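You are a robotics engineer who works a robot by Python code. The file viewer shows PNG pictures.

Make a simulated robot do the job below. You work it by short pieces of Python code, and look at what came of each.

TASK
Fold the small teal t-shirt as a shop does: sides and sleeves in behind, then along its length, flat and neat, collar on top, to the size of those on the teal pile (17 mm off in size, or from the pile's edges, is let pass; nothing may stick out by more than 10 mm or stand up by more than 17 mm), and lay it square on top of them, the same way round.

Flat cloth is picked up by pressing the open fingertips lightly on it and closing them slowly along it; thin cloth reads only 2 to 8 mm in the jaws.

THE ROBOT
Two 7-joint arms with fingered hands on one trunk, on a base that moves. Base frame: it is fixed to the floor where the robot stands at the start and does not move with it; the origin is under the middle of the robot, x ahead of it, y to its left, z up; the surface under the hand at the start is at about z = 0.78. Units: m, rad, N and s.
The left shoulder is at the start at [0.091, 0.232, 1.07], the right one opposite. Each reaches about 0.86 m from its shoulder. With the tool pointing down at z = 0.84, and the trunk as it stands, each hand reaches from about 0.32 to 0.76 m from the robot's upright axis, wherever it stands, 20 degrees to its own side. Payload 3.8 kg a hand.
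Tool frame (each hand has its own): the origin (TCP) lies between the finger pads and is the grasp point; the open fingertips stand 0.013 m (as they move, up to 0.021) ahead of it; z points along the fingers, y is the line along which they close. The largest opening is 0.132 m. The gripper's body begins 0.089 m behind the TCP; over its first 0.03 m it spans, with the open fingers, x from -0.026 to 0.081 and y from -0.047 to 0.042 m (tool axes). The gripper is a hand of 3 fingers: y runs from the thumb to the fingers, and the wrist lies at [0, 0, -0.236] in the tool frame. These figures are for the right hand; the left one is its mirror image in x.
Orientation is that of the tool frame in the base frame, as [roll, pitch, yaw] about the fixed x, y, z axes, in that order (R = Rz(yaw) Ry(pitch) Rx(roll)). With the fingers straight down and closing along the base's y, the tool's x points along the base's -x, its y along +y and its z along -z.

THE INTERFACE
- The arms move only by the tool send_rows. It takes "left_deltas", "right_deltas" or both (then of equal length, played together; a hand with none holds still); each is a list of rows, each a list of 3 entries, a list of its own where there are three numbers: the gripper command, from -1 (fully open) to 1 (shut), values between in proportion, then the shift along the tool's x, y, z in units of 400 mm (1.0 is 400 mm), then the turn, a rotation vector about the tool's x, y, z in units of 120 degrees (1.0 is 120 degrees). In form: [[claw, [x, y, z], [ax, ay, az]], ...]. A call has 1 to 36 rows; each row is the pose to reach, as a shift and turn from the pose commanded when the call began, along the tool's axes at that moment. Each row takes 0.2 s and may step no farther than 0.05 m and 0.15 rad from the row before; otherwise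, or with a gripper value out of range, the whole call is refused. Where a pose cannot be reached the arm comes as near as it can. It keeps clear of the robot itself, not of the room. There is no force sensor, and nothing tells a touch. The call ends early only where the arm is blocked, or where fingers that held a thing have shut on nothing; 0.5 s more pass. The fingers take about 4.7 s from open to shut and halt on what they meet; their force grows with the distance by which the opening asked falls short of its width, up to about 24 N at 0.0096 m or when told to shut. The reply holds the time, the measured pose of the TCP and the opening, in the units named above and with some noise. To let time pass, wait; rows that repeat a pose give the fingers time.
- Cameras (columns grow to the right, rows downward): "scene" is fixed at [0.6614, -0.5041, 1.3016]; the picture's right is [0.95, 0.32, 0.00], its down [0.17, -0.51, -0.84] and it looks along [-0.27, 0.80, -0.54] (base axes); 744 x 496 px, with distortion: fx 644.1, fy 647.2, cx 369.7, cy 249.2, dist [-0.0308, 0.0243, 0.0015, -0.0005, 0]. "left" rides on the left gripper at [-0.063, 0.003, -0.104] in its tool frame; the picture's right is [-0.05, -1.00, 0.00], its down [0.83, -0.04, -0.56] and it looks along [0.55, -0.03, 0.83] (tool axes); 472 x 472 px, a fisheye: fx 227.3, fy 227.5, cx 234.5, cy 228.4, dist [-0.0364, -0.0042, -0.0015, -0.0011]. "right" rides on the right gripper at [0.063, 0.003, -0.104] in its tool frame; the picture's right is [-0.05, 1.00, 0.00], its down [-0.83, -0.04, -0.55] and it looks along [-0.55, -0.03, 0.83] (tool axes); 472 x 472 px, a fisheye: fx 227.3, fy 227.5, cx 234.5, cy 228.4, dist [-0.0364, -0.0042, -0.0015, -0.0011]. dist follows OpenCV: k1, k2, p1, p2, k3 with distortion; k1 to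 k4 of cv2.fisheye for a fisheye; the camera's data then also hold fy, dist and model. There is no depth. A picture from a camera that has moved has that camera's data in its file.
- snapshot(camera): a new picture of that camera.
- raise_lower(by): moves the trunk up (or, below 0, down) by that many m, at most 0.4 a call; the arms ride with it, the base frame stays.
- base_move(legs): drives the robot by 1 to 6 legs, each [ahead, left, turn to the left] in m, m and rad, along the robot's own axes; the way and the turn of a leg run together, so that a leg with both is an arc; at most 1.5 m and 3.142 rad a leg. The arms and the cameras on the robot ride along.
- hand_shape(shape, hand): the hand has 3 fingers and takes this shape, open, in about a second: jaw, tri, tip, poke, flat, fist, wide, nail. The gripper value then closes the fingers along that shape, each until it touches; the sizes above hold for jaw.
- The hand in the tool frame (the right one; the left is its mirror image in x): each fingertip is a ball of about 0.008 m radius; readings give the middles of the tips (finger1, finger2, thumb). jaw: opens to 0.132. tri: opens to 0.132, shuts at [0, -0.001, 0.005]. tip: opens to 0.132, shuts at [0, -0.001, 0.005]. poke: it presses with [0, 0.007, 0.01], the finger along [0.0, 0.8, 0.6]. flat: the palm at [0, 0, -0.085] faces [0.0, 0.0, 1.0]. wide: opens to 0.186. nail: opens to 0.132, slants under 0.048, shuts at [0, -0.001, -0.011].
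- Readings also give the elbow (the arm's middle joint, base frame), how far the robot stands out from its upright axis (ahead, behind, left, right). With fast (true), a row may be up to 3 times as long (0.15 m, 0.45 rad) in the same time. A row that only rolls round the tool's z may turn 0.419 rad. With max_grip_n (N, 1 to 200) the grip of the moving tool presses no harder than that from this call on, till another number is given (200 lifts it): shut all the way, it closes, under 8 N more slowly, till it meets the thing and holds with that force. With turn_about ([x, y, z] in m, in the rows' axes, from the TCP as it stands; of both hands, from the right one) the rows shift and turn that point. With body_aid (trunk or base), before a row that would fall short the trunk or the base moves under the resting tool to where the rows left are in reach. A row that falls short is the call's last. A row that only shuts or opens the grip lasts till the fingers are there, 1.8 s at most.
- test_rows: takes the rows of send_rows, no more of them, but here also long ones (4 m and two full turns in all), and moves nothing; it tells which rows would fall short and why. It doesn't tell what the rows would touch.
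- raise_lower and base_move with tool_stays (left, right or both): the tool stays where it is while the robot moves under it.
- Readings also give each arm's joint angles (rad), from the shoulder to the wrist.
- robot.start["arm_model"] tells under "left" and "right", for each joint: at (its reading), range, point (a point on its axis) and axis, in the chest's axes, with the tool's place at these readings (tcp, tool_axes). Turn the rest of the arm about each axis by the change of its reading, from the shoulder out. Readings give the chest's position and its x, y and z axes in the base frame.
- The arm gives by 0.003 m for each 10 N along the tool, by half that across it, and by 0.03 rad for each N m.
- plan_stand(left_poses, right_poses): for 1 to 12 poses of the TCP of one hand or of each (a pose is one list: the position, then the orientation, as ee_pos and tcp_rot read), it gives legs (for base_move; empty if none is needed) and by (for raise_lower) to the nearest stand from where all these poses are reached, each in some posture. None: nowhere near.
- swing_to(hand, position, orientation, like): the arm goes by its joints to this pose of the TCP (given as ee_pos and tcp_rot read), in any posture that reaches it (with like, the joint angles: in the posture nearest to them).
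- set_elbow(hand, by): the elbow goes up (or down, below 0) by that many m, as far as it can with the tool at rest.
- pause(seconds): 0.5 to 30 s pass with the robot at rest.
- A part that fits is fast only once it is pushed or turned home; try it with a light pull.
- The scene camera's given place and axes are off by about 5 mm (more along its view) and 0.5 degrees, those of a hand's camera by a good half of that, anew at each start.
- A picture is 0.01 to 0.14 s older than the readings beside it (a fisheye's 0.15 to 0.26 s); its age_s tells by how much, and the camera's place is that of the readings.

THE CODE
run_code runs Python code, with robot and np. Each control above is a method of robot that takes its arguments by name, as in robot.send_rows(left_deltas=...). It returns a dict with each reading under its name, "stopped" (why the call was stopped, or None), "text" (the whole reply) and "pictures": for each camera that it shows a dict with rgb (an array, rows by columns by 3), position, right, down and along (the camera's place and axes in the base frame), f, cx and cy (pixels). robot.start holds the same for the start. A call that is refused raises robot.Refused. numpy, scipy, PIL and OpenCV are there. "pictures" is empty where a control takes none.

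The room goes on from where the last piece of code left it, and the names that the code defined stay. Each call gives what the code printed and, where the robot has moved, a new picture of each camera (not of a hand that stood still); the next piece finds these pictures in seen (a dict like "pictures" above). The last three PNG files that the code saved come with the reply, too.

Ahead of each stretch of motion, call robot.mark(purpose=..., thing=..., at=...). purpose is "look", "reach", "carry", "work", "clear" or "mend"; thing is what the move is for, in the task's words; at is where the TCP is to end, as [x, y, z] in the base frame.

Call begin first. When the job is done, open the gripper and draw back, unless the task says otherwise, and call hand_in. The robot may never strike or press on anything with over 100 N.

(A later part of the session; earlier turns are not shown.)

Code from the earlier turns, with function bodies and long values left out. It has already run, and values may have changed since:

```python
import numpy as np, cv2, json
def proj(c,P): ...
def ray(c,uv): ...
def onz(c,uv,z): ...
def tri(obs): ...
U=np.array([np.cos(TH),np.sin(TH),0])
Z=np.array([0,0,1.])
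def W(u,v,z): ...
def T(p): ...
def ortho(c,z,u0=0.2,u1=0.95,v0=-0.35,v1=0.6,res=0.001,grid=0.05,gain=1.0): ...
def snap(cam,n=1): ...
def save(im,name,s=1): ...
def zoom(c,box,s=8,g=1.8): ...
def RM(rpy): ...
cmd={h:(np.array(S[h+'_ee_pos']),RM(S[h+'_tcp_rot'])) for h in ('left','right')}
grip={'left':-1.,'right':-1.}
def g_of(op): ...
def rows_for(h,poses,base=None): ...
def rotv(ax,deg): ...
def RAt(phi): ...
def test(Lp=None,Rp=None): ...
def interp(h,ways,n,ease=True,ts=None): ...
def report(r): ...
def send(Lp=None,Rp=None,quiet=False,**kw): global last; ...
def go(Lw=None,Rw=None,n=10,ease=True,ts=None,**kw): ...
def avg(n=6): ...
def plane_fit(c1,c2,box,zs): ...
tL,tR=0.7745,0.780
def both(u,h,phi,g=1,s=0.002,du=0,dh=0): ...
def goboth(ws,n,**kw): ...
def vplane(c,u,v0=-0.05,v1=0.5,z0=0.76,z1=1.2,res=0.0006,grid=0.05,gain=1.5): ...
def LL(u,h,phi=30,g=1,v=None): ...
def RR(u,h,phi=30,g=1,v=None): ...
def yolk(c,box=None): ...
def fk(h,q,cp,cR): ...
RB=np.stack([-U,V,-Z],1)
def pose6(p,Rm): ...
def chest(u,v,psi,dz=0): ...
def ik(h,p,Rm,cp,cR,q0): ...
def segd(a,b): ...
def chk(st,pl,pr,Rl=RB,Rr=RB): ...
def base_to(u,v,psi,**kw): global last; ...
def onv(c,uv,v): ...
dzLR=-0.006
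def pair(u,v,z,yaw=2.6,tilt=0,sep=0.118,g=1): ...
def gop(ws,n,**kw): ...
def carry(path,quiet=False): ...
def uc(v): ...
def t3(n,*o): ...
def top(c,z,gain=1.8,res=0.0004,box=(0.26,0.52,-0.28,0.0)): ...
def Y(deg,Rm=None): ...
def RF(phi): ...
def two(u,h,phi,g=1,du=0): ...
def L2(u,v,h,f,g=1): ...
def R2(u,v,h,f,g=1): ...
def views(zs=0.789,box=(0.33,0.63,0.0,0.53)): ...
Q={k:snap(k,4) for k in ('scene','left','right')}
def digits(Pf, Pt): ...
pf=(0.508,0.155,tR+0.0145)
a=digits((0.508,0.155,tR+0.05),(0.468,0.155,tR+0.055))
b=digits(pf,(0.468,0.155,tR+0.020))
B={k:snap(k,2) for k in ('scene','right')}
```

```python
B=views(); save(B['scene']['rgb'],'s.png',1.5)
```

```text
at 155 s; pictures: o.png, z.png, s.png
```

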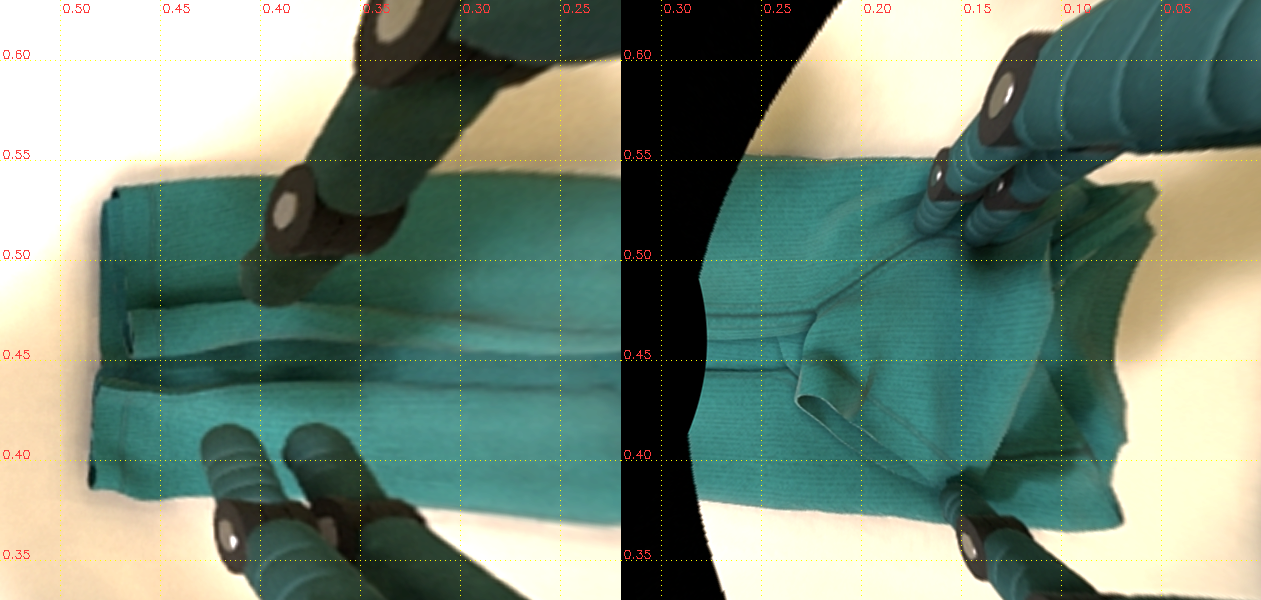

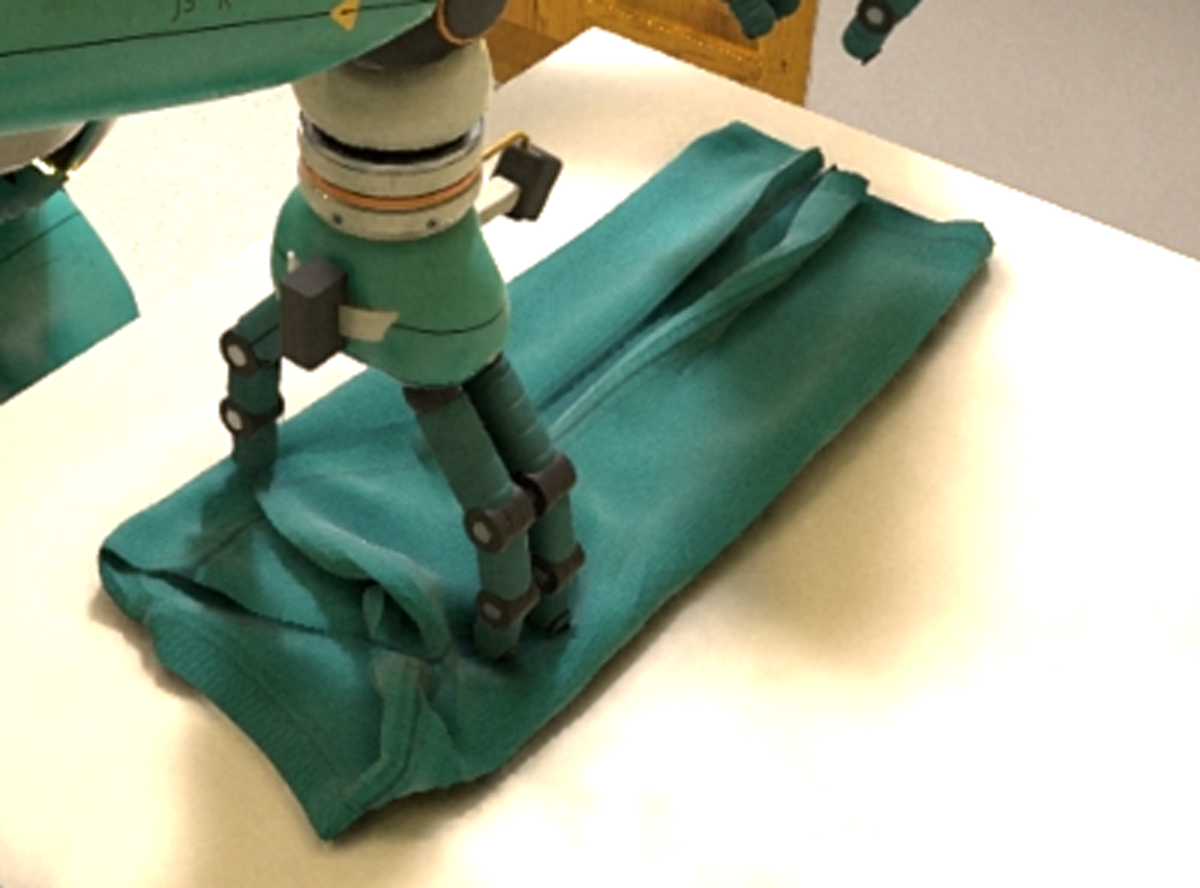

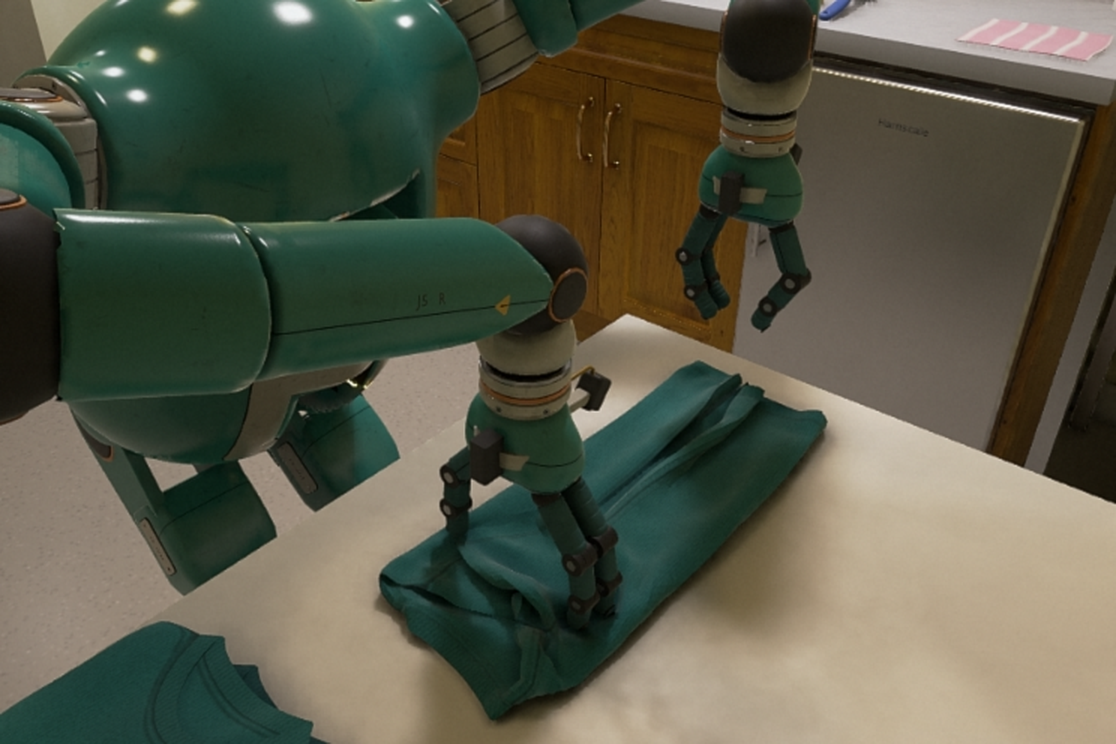

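```python
print(dzLR)
for st in [(0.027,0.237,0),(0.03,0.30,-12),(0.03,0.35,-25),(0.03,0.42,-25)]:
    for v,z,t in [(0.11,0.80,0),(0.26,0.93,-10),(0.40,0.83,-30),(0.52,0.81,0)]:
        l,r=pair(0.455,v,z,0,t,0.125)
        print(v,t,end=' ');chk(st,l[0],r[0],l[1],r[1])
```

```text
-0.006
0.11 0 (0.027, 0.237, 0) err 0.0 0.0 gap 0.119 relbow [ 0.38 -0.17  1.15] ql [ 2.3  0.3 -1.7  1.2 -1.3  1.3 -0.2] qr [ 2.2  1.1 -1.8  2.3  1.6 -1.2  0.1]
0.26 -10 (0.027, 0.237, 0) err 0.0 0.0 gap 0.114 relbow [0.41 0.01 1.21] ql [ 2.4  0.9 -1.7  1.8 -1.1  1.2 -0.3] qr [ 2.5  0.6 -1.5  1.9  2.  -1.5  0.1]
0.4 -30 (0.027, 0.237, 0) err 0.0 0.0 gap 0.092 relbow [0.35 0.23 1.09] ql [ 2.1  1.4 -1.8  1.9 -1.   0.8 -0.9] qr [ 2.4 -0.2 -1.6  0.9  1.9 -1.9 -0. ]
0.52 0 (0.027, 0.237, 0) err 0.0 0.0 gap 0.091 relbow [0.35 0.23 1.1 ] ql [ 2.2  1.4 -1.8  1.9 -1.4  1.2 -0.7] qr [ 2.4 -0.2 -1.6  0.9  1.9 -1.4 -0. ]
0.11 0 (0.03, 0.3, -12) err 0.0 0.0 gap 0.123 relbow [ 0.31 -0.15  1.15] ql [ 2.2  0.4 -1.7  1.3 -1.3  1.3 -0.1] qr [ 2.2  1.1 -1.8  2.2  1.6 -1.2 -0.2]
0.26 -10 (0.03, 0.3, -12) err 0.0 0.0 gap 0.122 relbow [0.36 0.01 1.21] ql [ 2.5  1.1 -1.7  1.9 -1.1  1.2 -0.1] qr [ 2.5  0.6 -1.5  1.9  2.  -1.6 -0. ]
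0.4 -30 (0.03, 0.3, -12) err 0.0 0.0 gap 0.107 relbow [0.34 0.23 1.1 ] ql [ 2.2  1.6 -1.9  2.1 -1.2  0.7 -0.7] qr [ 2.4 -0.2 -1.6  1.1  1.8 -1.8 -0.1]
0.52 0 (0.03, 0.3, -12) err 0.0 0.0 gap 0.106 relbow [0.34 0.23 1.11] ql [ 2.2  1.6 -1.9  2.1 -1.5  1.2 -0.5] qr [ 2.4 -0.2 -1.5  1.   1.9 -1.3 -0.1]
0.11 0 (0.03, 0.35, -25) err 0.0 0.0 gap 0.125 relbow [ 0.24 -0.12  1.14] ql [ 2.2  0.6 -1.7  1.4 -1.3  1.3  0.1] qr [ 2.2  0.9 -1.7  2.   1.7 -1.2 -0.5]
0.26 -10 (0.03, 0.35, -25) err 0.0 0.0 gap 0.125 relbow [0.3  0.02 1.2 ] ql [ 2.5  1.2 -1.8  2.  -1.2  1.2  0. ] qr [ 2.5  0.5 -1.5  1.8  1.9 -1.6 -0.2]
0.4 -30 (0.03, 0.35, -25) err 0.0 0.0 gap 0.115 relbow [0.31 0.24 1.1 ] ql [ 2.6  1.9 -2.4  2.3 -1.3  0.7 -0.5] qr [ 2.4 -0.3 -1.5  1.1  1.8 -1.8 -0.2]
0.52 0 (0.03, 0.35, -25) err 0.0 0.0 gap 0.114 relbow [0.3  0.24 1.11] ql [ 1.7  1.9 -1.4  2.3 -1.5  1.2 -0.3] qr [ 2.5 -0.3 -1.5  1.1  1.9 -1.3 -0.2]
0.11 0 (0.03, 0.42, -25) err 0.0 0.0 gap 0.123 relbow [ 0.2  -0.09  1.14] ql [ 2.2  0.4 -1.7  1.  -1.3  1.3 -0.1] qr [ 2.2  1.1 -1.8  2.   1.7 -1.2 -0.7]
0.26 -10 (0.03, 0.42, -25) err 0.0 0.0 gap 0.125 relbow [0.27 0.03 1.21] ql [ 2.4  1.  -1.7  1.8 -1.2  1.2  0.1] qr [ 2.5  0.7 -1.5  1.9  1.9 -1.5 -0.3]
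0.4 -30 (0.03, 0.42, -25) err 0.0 0.0 gap 0.122 relbow [0.33 0.24 1.12] ql [ 2.2  1.7 -1.9  2.3 -1.4  0.6 -0.2] qr [ 2.4 -0.  -1.6  1.4  1.8 -1.8 -0.1]
0.52 0 (0.03, 0.42, -25) err 0.0 0.0 gap 0.122 relbow [0.33 0.24 1.12] ql [ 2.3  1.7 -2.   2.3 -1.5  1.2 -0.1] qr [ 2.4 -0.  -1.6  1.4  1.8 -1.3 -0.1]
at 155 s; pictures: none, as the robot has not moved
```

```python
l,r=pair(0.455,0.115,0.875,0,0,0.128,g_of(0.06))
robot.mark(purpose='reach',thing='shoulders of the small teal t-shirt',at=r[0].tolist())
p0,R0=cmd['right']; pl,Rl=cmd['left']
Rw=[(p0+0.03*Z,R0,grip['right']),(W(0.41,0.13,0.87),Y(55,RF(0)),g_of(0.08)),r]
Lw=[(W(0.46,0.42,0.888),Y(-10),grip['left']),(W(0.515,0.27,0.885),Y(-58),g_of(0.05)),l]
Lp=interp('left',Lw,20,True,[0.2,0.62,1]);Rp=interp('right',Rw,20,True,[0.2,0.62,1])
rr=test(Lp,Rp)
print(min(np.linalg.norm(a[0]-b[0]) for a,b in zip(Lp,Rp)))
```

```text
every row is in reach
left fingertips at the last pose, as now bent (base frame): [[0.546, -0.057, 0.864], [0.523, -0.048, 0.863], [0.518, -0.096, 0.865]]
right fingertips at the last pose, as now bent (base frame): [[0.419, 0.038, 0.871], [0.44, 0.026, 0.87], [0.384, -0.089, 0.871]]
0.12814054783713075
at 155 s; pictures: scene
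```

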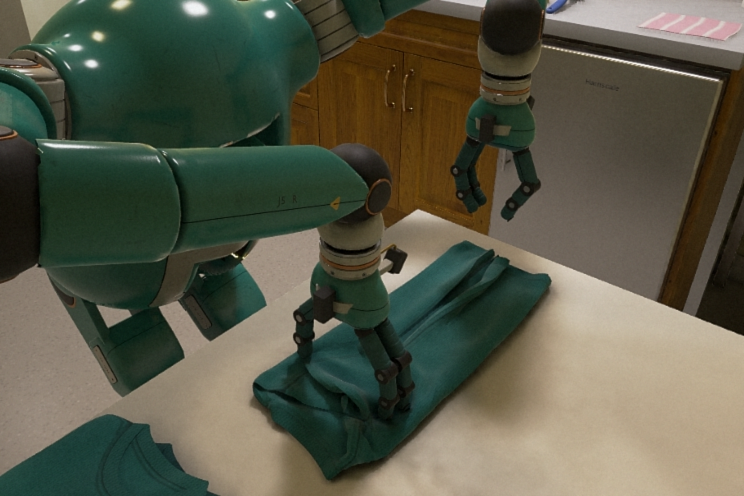

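```python
send(Lp,Rp,quiet=True)
r_=base_to(0.03,0.37,-25,tool_stays='both'); report(r_)
B={k:snap(k,3) for k in ('scene','left','right')}
save(np.hstack([zoom(B['left'],(0,0,472,472),2,1.6),zoom(B['right'],(0,0,472,472),2,1.8)]),'h.png')
box=(0.33,0.60,0.0,0.30)
save(np.hstack([ortho(B['left'],0.786,*box,0.0005,gain=1.6),ortho(B['right'],0.792,*box,0.0005,gain=1.8),ortho(B['scene'],0.792,*box,0.0005,gain=1.8)]),'o.png')
save(zoom(B['scene'],(220,200,620,496),3,1.8),'z.png')
```

```text
leg [-0.025962173948056586, 0.13189205084843367, -0.43612480965741995]
base [0.023 0.376 0.   ] -25.050144712900448 None
t 163.3 stopped None
left uvz [0.5182 0.1159 0.8691] err mm [0. 0. 0.] rot err [0. 0. 0.] open 0.0589
   tips [[-0.012, 0.0375, 0.0049], [0.0122, 0.0364, 0.0061], [0.0002, -0.0395, 0.0041]] tip z [0.8641 0.8629 0.8651]
right uvz [0.3904 0.1158 0.8748] err mm [0. 0. 0.] rot err [0. 0. 0.] open 0.0595
   tips [[0.0119, 0.0379, 0.0048], [-0.0117, 0.0372, 0.0052], [0.0003, -0.0393, 0.0039]] tip z [0.87   0.8696 0.8709]
at 163 s; pictures: scene, right, left, h.png, o.png, z.png
```

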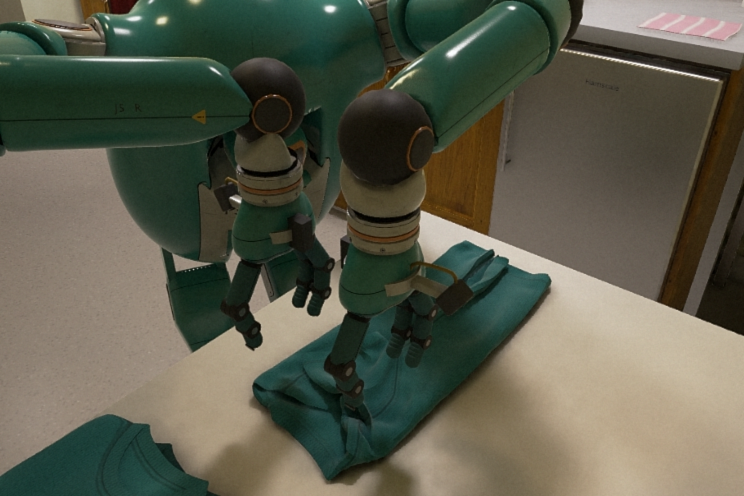

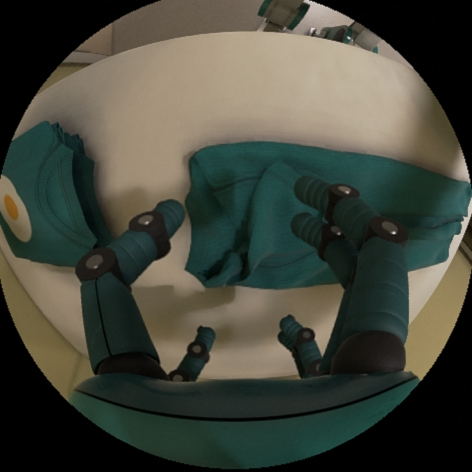

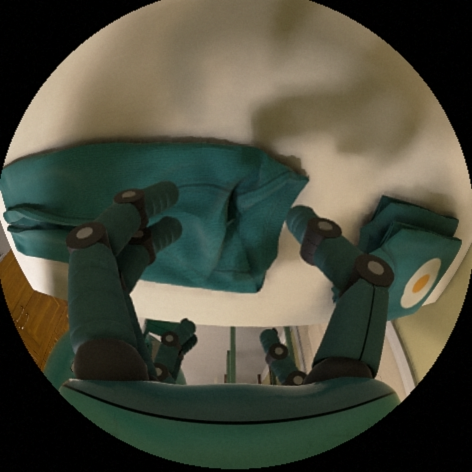

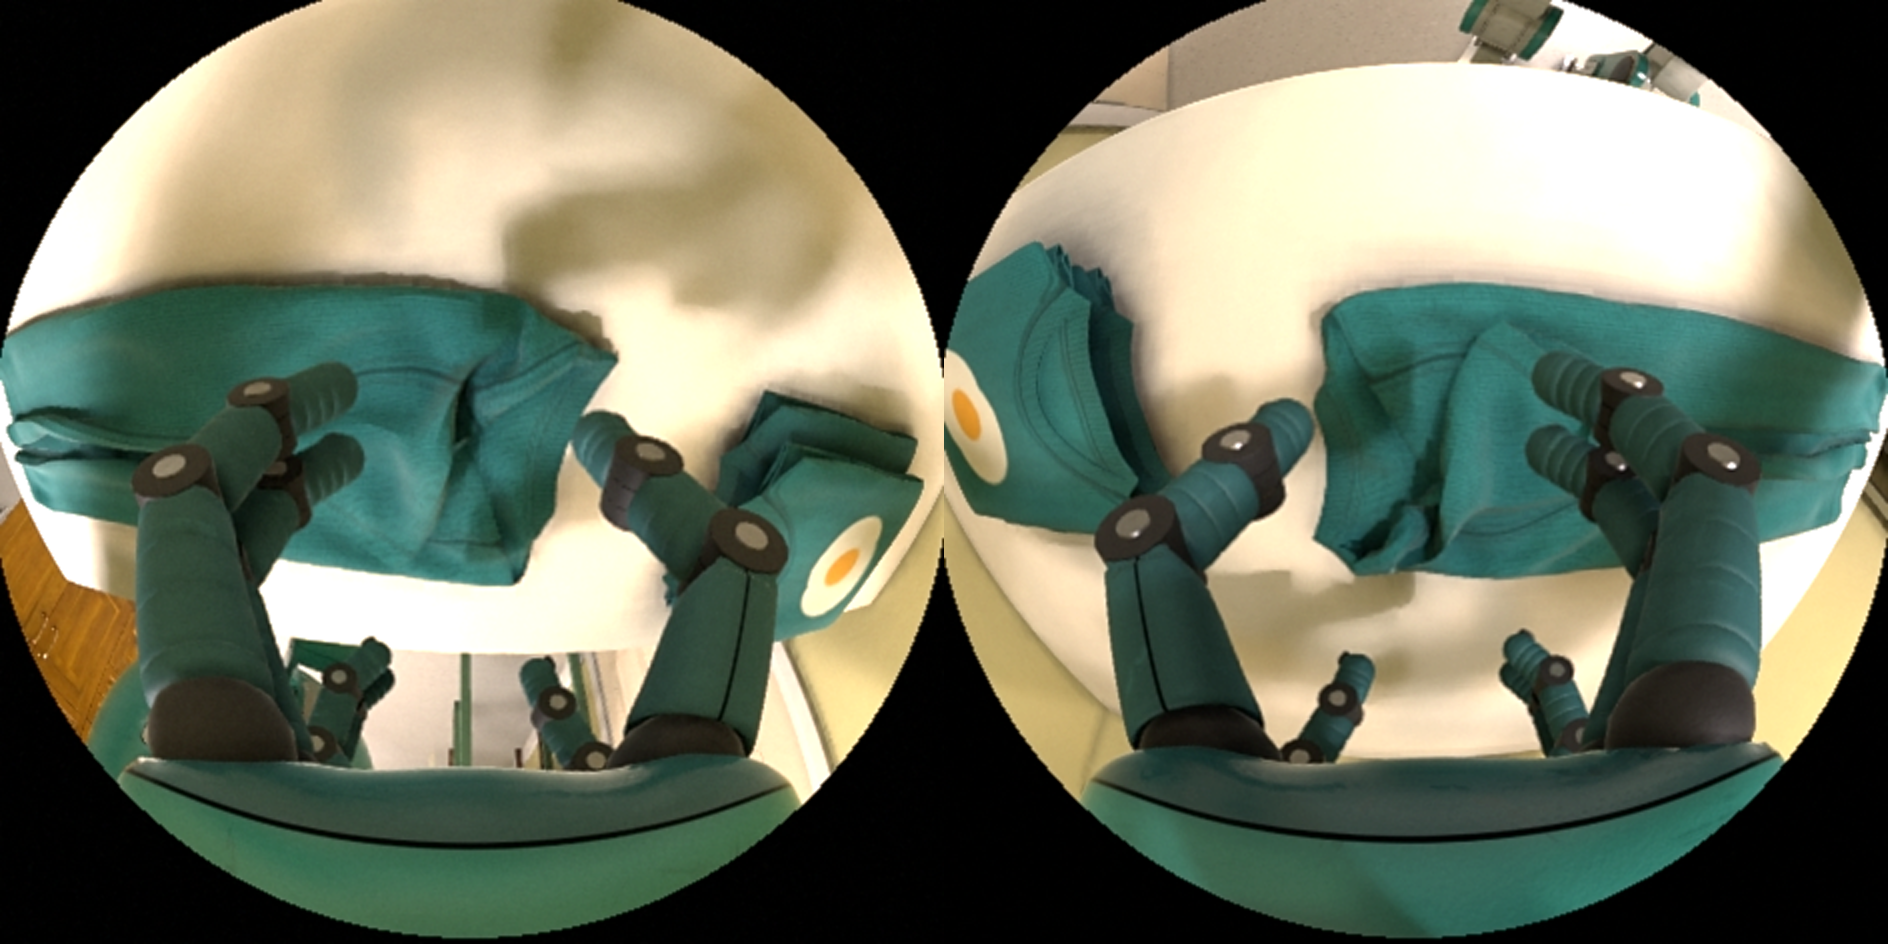

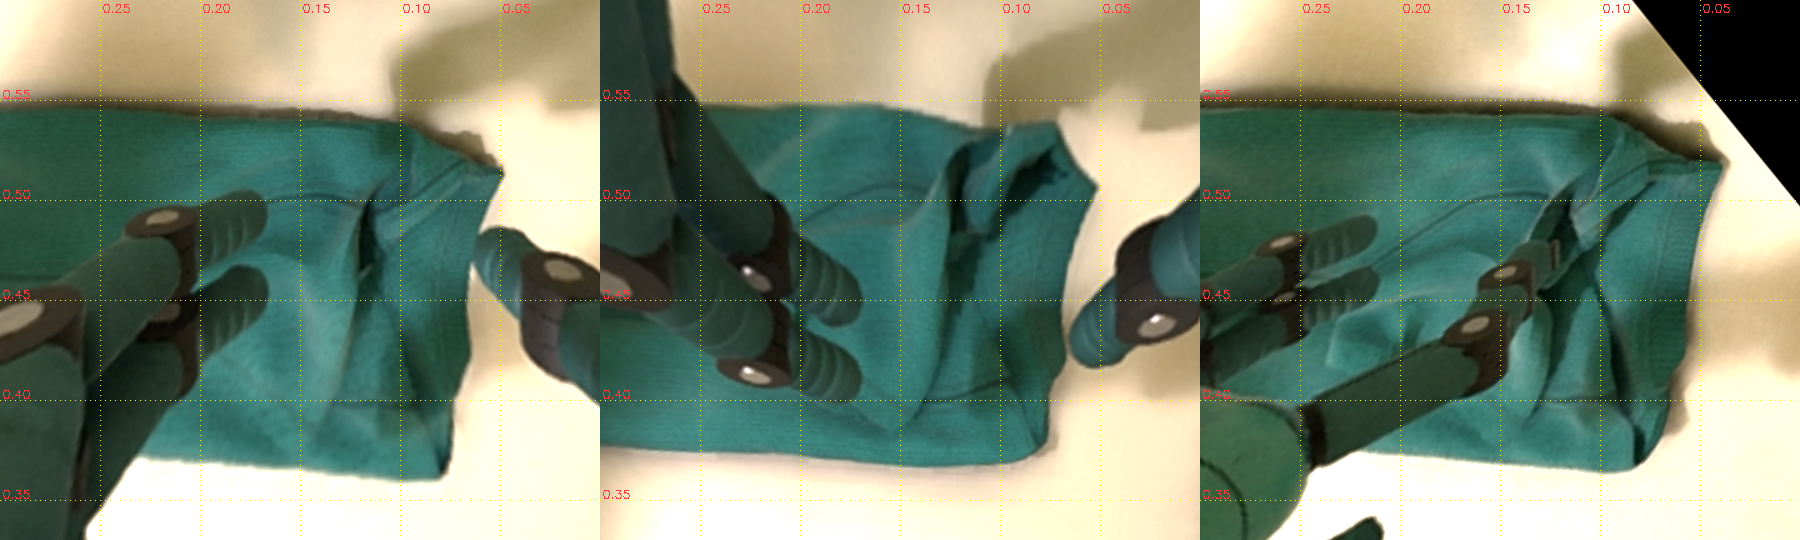

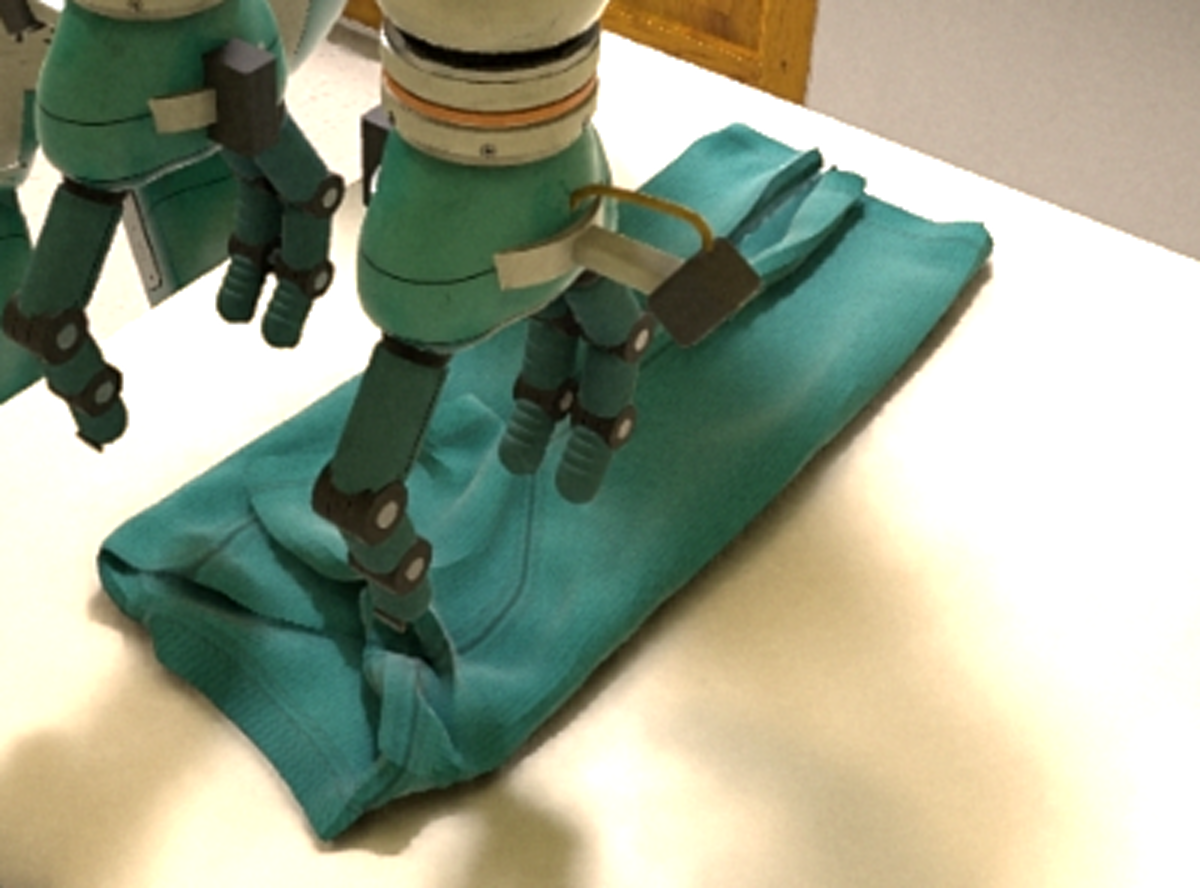

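```python
g6=g_of(0.06)
pL=W(0.516,0.112,0.7935);pR=W(0.392,0.126,0.7995)
robot.mark(purpose='reach',thing='shoulders of the small teal t-shirt',at=pR.tolist())
go([(pL+0.02*Z,RB,g6),(pL,RB,g6)],[(pR+0.02*Z,RB,g6),(pR,RB,g6)],n=7,ts=[0.55,1])
B={k:snap(k,2) for k in ('scene','left','right')}
save(np.hstack([zoom(B['left'],(60,60,412,330),3,1.6),zoom(B['right'],(60,60,412,330),3,1.8)]),'h.png')
save(zoom(B['scene'],(220,280,500,496),4,1.8),'z.png')
```

```text
t 164.9 stopped None
left uvz [0.5157 0.1119 0.7948] err mm [-0.3 -0.1  1.3] rot err [0.001 0.    0.   ] open 0.0595
   tips [[-0.012, 0.0375, 0.0049], [0.0121, 0.0378, 0.0051], [0.0002, -0.0395, 0.0041]] tip z [0.7899 0.7897 0.7907]
right uvz [0.3915 0.1266 0.8   ] err mm [-0.5  0.6  0.5] rot err [0.002 0.    0.002] open 0.0595
   tips [[0.0119, 0.0379, 0.0048], [-0.0117, 0.0372, 0.0052], [0.0003, -0.0393, 0.0039]] tip z [0.7953 0.7949 0.796 ]
at 165 s; pictures: scene, right, left, z.png
```

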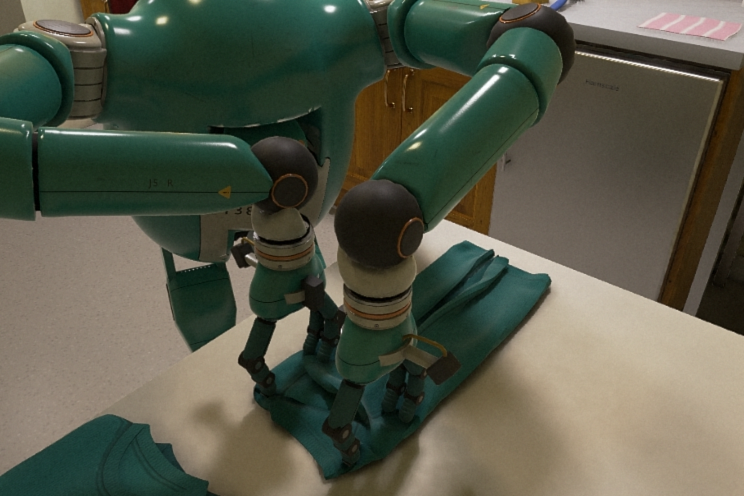

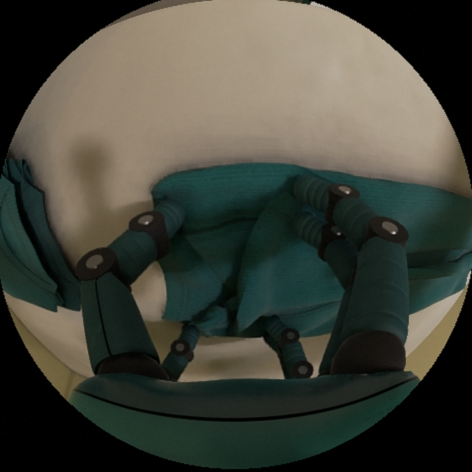

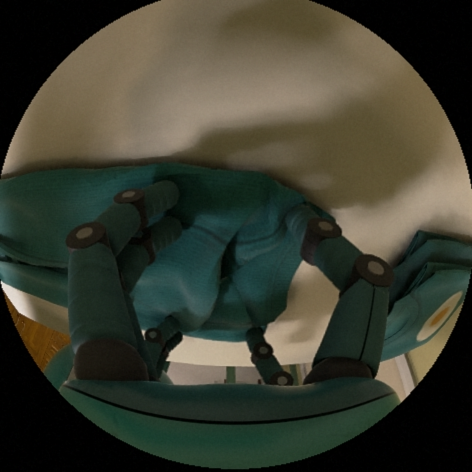

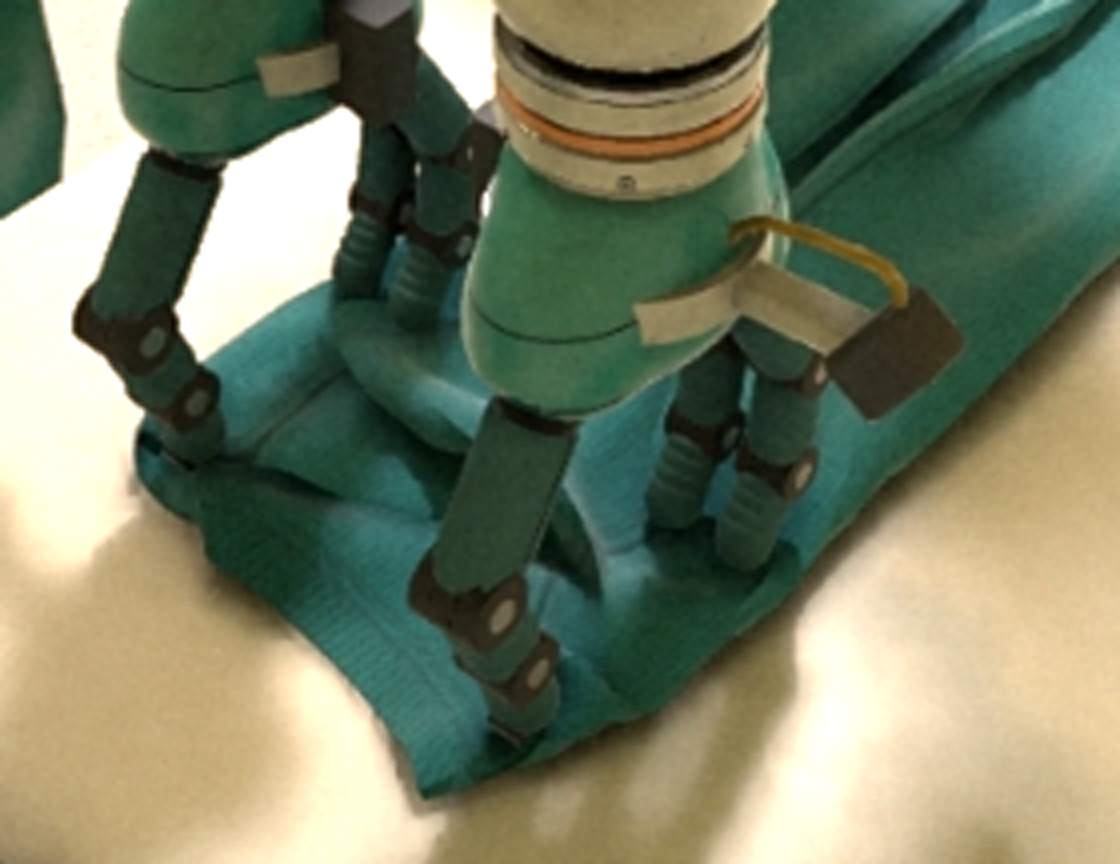

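```python
RL_=rotv(U,2)@RB; RR_=rotv(U,1.5)@RB
pL=W(0.516,0.112,0.7905);pR=W(0.392,0.126,0.7972)
robot.mark(purpose='work',thing='pinch the shoulders of the small teal t-shirt',at=pR.tolist())
r=go([(pL,RL_,g6)],[(pR,RR_,g6)],n=1)
```

```text
t 165.4 stopped None
left uvz [0.5156 0.1112 0.793 ] err mm [-0.4 -0.8  2.5] rot err [-0.001  0.004  0.002] open 0.0598
   tips [[-0.012, 0.0375, 0.0049], [0.0121, 0.0378, 0.0051], [0.0002, -0.0395, 0.0041]] tip z [0.7893 0.7892 0.7876]
right uvz [0.3921 0.1258 0.7987] err mm [ 0.1 -0.2  1.5] rot err [0.    0.002 0.002] open 0.0598
   tips [[0.0119, 0.0379, 0.0048], [-0.0117, 0.0372, 0.0052], [0.0003, -0.0393, 0.0039]] tip z [0.7949 0.7945 0.7938]
at 165 s; pictures: scene
```

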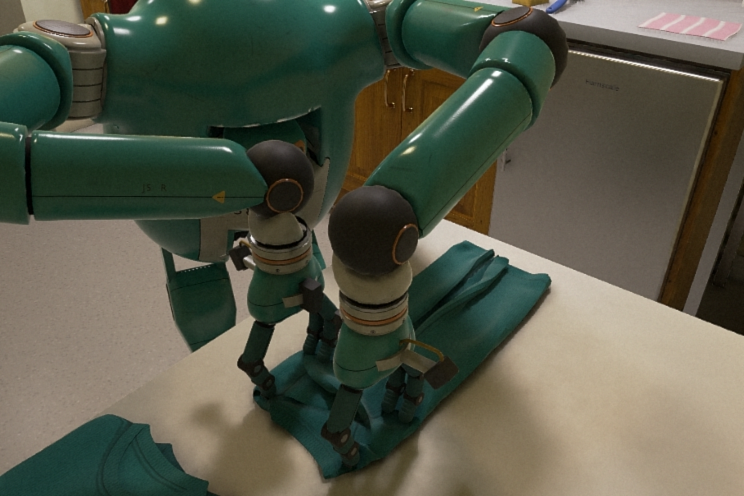

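```python
ops=np.arange(0.056,0.027,-0.004)
r=send([(pL,RL_,g_of(o)) for o in ops],[(pR,RR_,g_of(o)) for o in ops])
B={k:snap(k,2) for k in ('scene','left','right')}
save(np.hstack([zoom(B['left'],(90,100,390,380),3,1.8),zoom(B['right'],(90,100,390,380),3,2.0)]),'h.png')
save(zoom(B['scene'],(220,280,500,496),4,1.8),'z.png')
```

```text
t 168.3 stopped None
left uvz [0.5158 0.1125 0.7927] err mm [-0.2  0.5  2.2] rot err [-0.001  0.004  0.002] open 0.024
   tips [[-0.0126, 0.0179, 0.0054], [0.0124, 0.0204, 0.0051], [0.0006, -0.0189, 0.0046]] tip z [0.7879 0.7883 0.7875]
right uvz [0.3919 0.1261 0.7983] err mm [-0.1  0.1  1.1] rot err [0.    0.    0.002] open 0.0234
   tips [[0.0111, 0.0166, 0.004], [-0.0122, 0.0189, 0.0042], [0.0, -0.017, 0.0031]] tip z [0.7947 0.7946 0.7947]
at 168 s; pictures: scene, right, left, h.png, z.png
```

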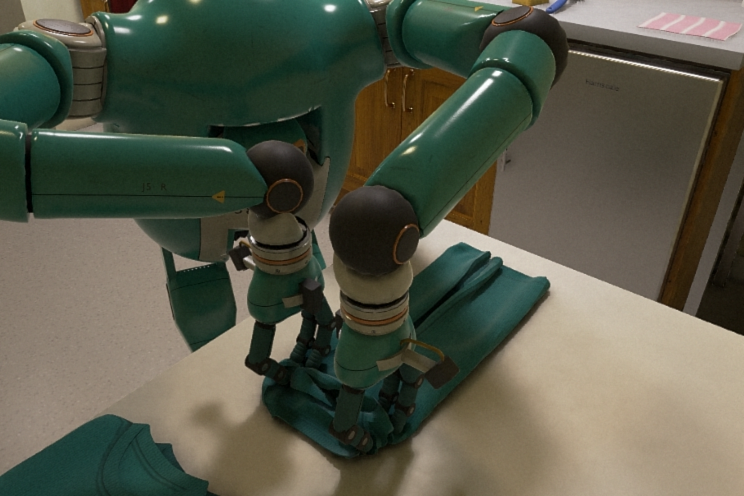

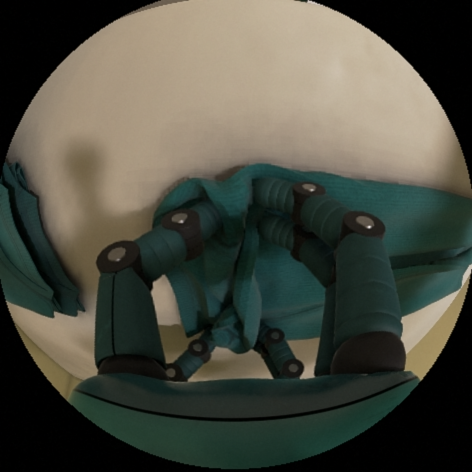

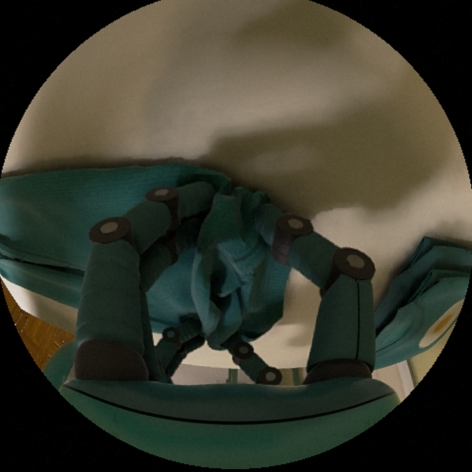

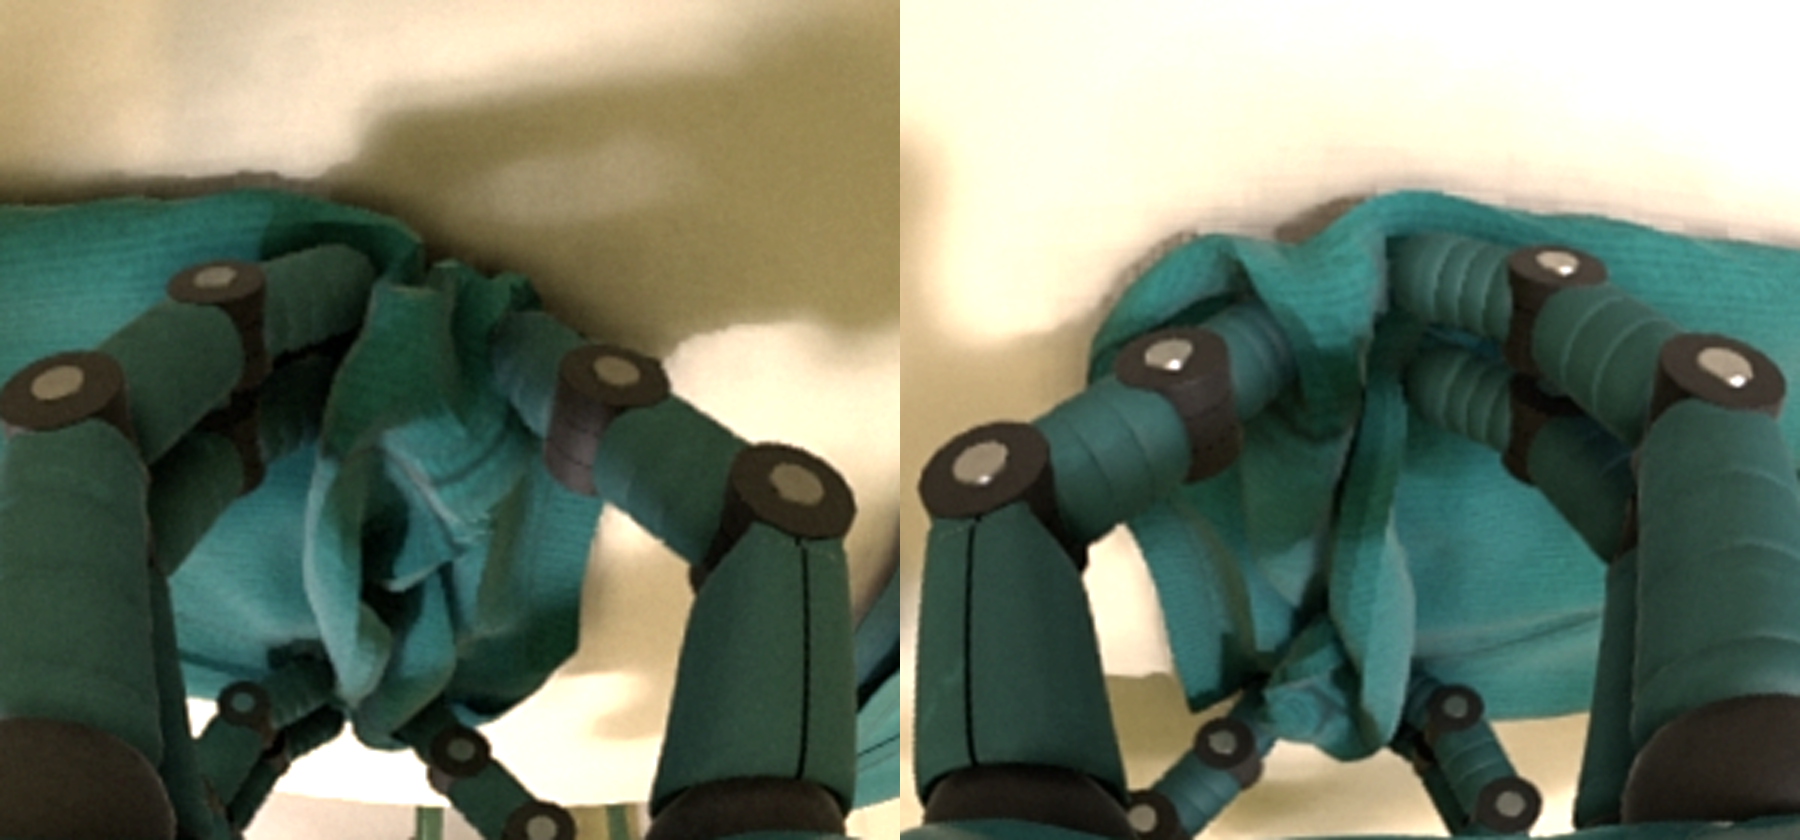

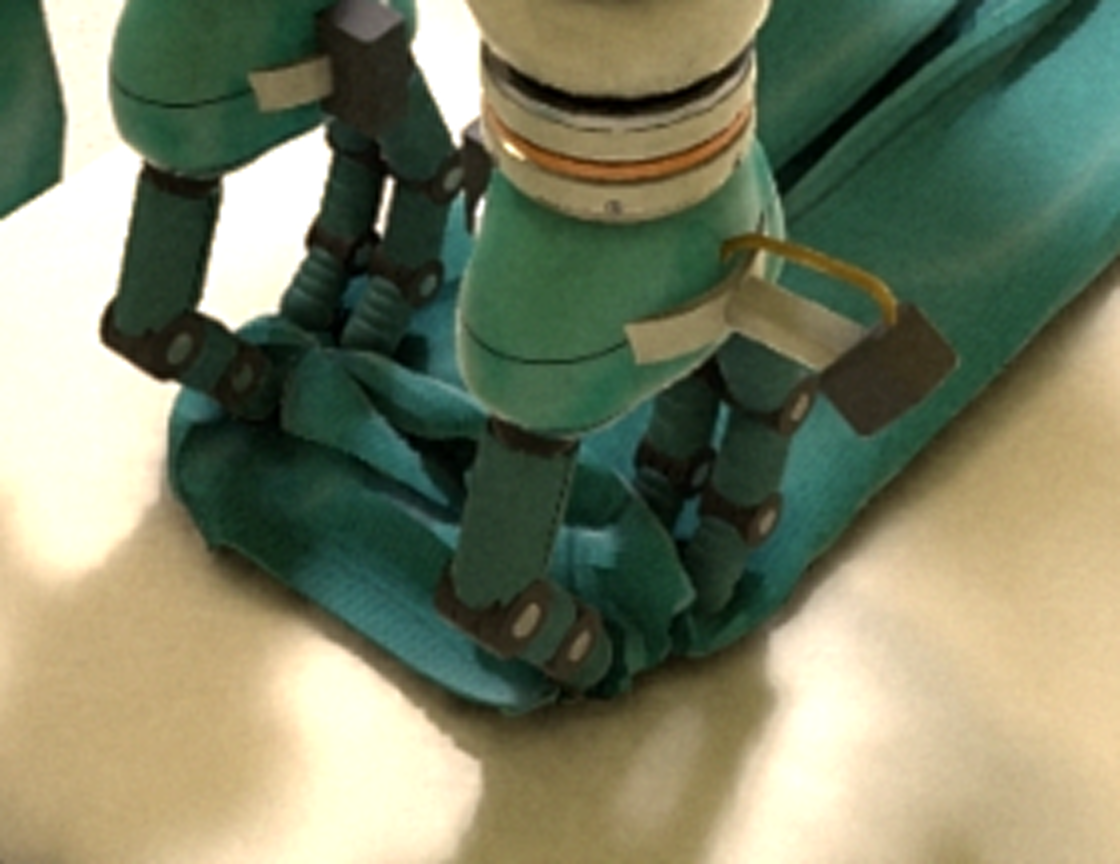

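```python
print(T(cmd['left'][0]),T(cmd['right'][0]),grip)
gs=[g_of(o) for o in (0.024,0.020,0.016,0.012)]+[1.0]
r=send([(pL,RL_,g) for g in gs],[(pR,RR_,g) for g in gs])
B={k:snap(k,2) for k in ('scene','left','right')}
save(np.hstack([zoom(B['left'],(90,100,390,380),3,1.8),zoom(B['right'],(90,100,390,380),3,2.0)]),'h.png')
save(zoom(B['scene'],(220,200,620,496),3,1.8),'z.png')
save(ortho(B['scene'],0.789,0.33,0.60,0.0,0.53,0.0005,gain=1.5),'o.png')
```

```text
[0.516  0.112  0.7905] [0.392  0.126  0.7972] {'left': 0.5757575757575755, 'right': 0.5757575757575755}
t 170.1 stopped None
left uvz [0.5155 0.1124 0.7918] err mm [-0.5  0.4  1.3] rot err [-0.003  0.004  0.   ] open 0.0118
   tips [[-0.012, 0.0084, 0.0032], [0.0121, 0.0096, 0.0029], [-0.0006, -0.0079, 0.0005]] tip z [0.7888 0.7893 0.791 ]
right uvz [0.392  0.1262 0.7983] err mm [0.  0.2 1.1] rot err [0.    0.    0.002] open 0.0122
   tips [[0.0116, 0.0089, 0.0031], [-0.0119, 0.0108, 0.0029], [0.0004, -0.0064, 0.0]] tip z [0.7954 0.7957 0.7981]
at 170 s; pictures: scene, right, left, h.png, z.png, o.png
```

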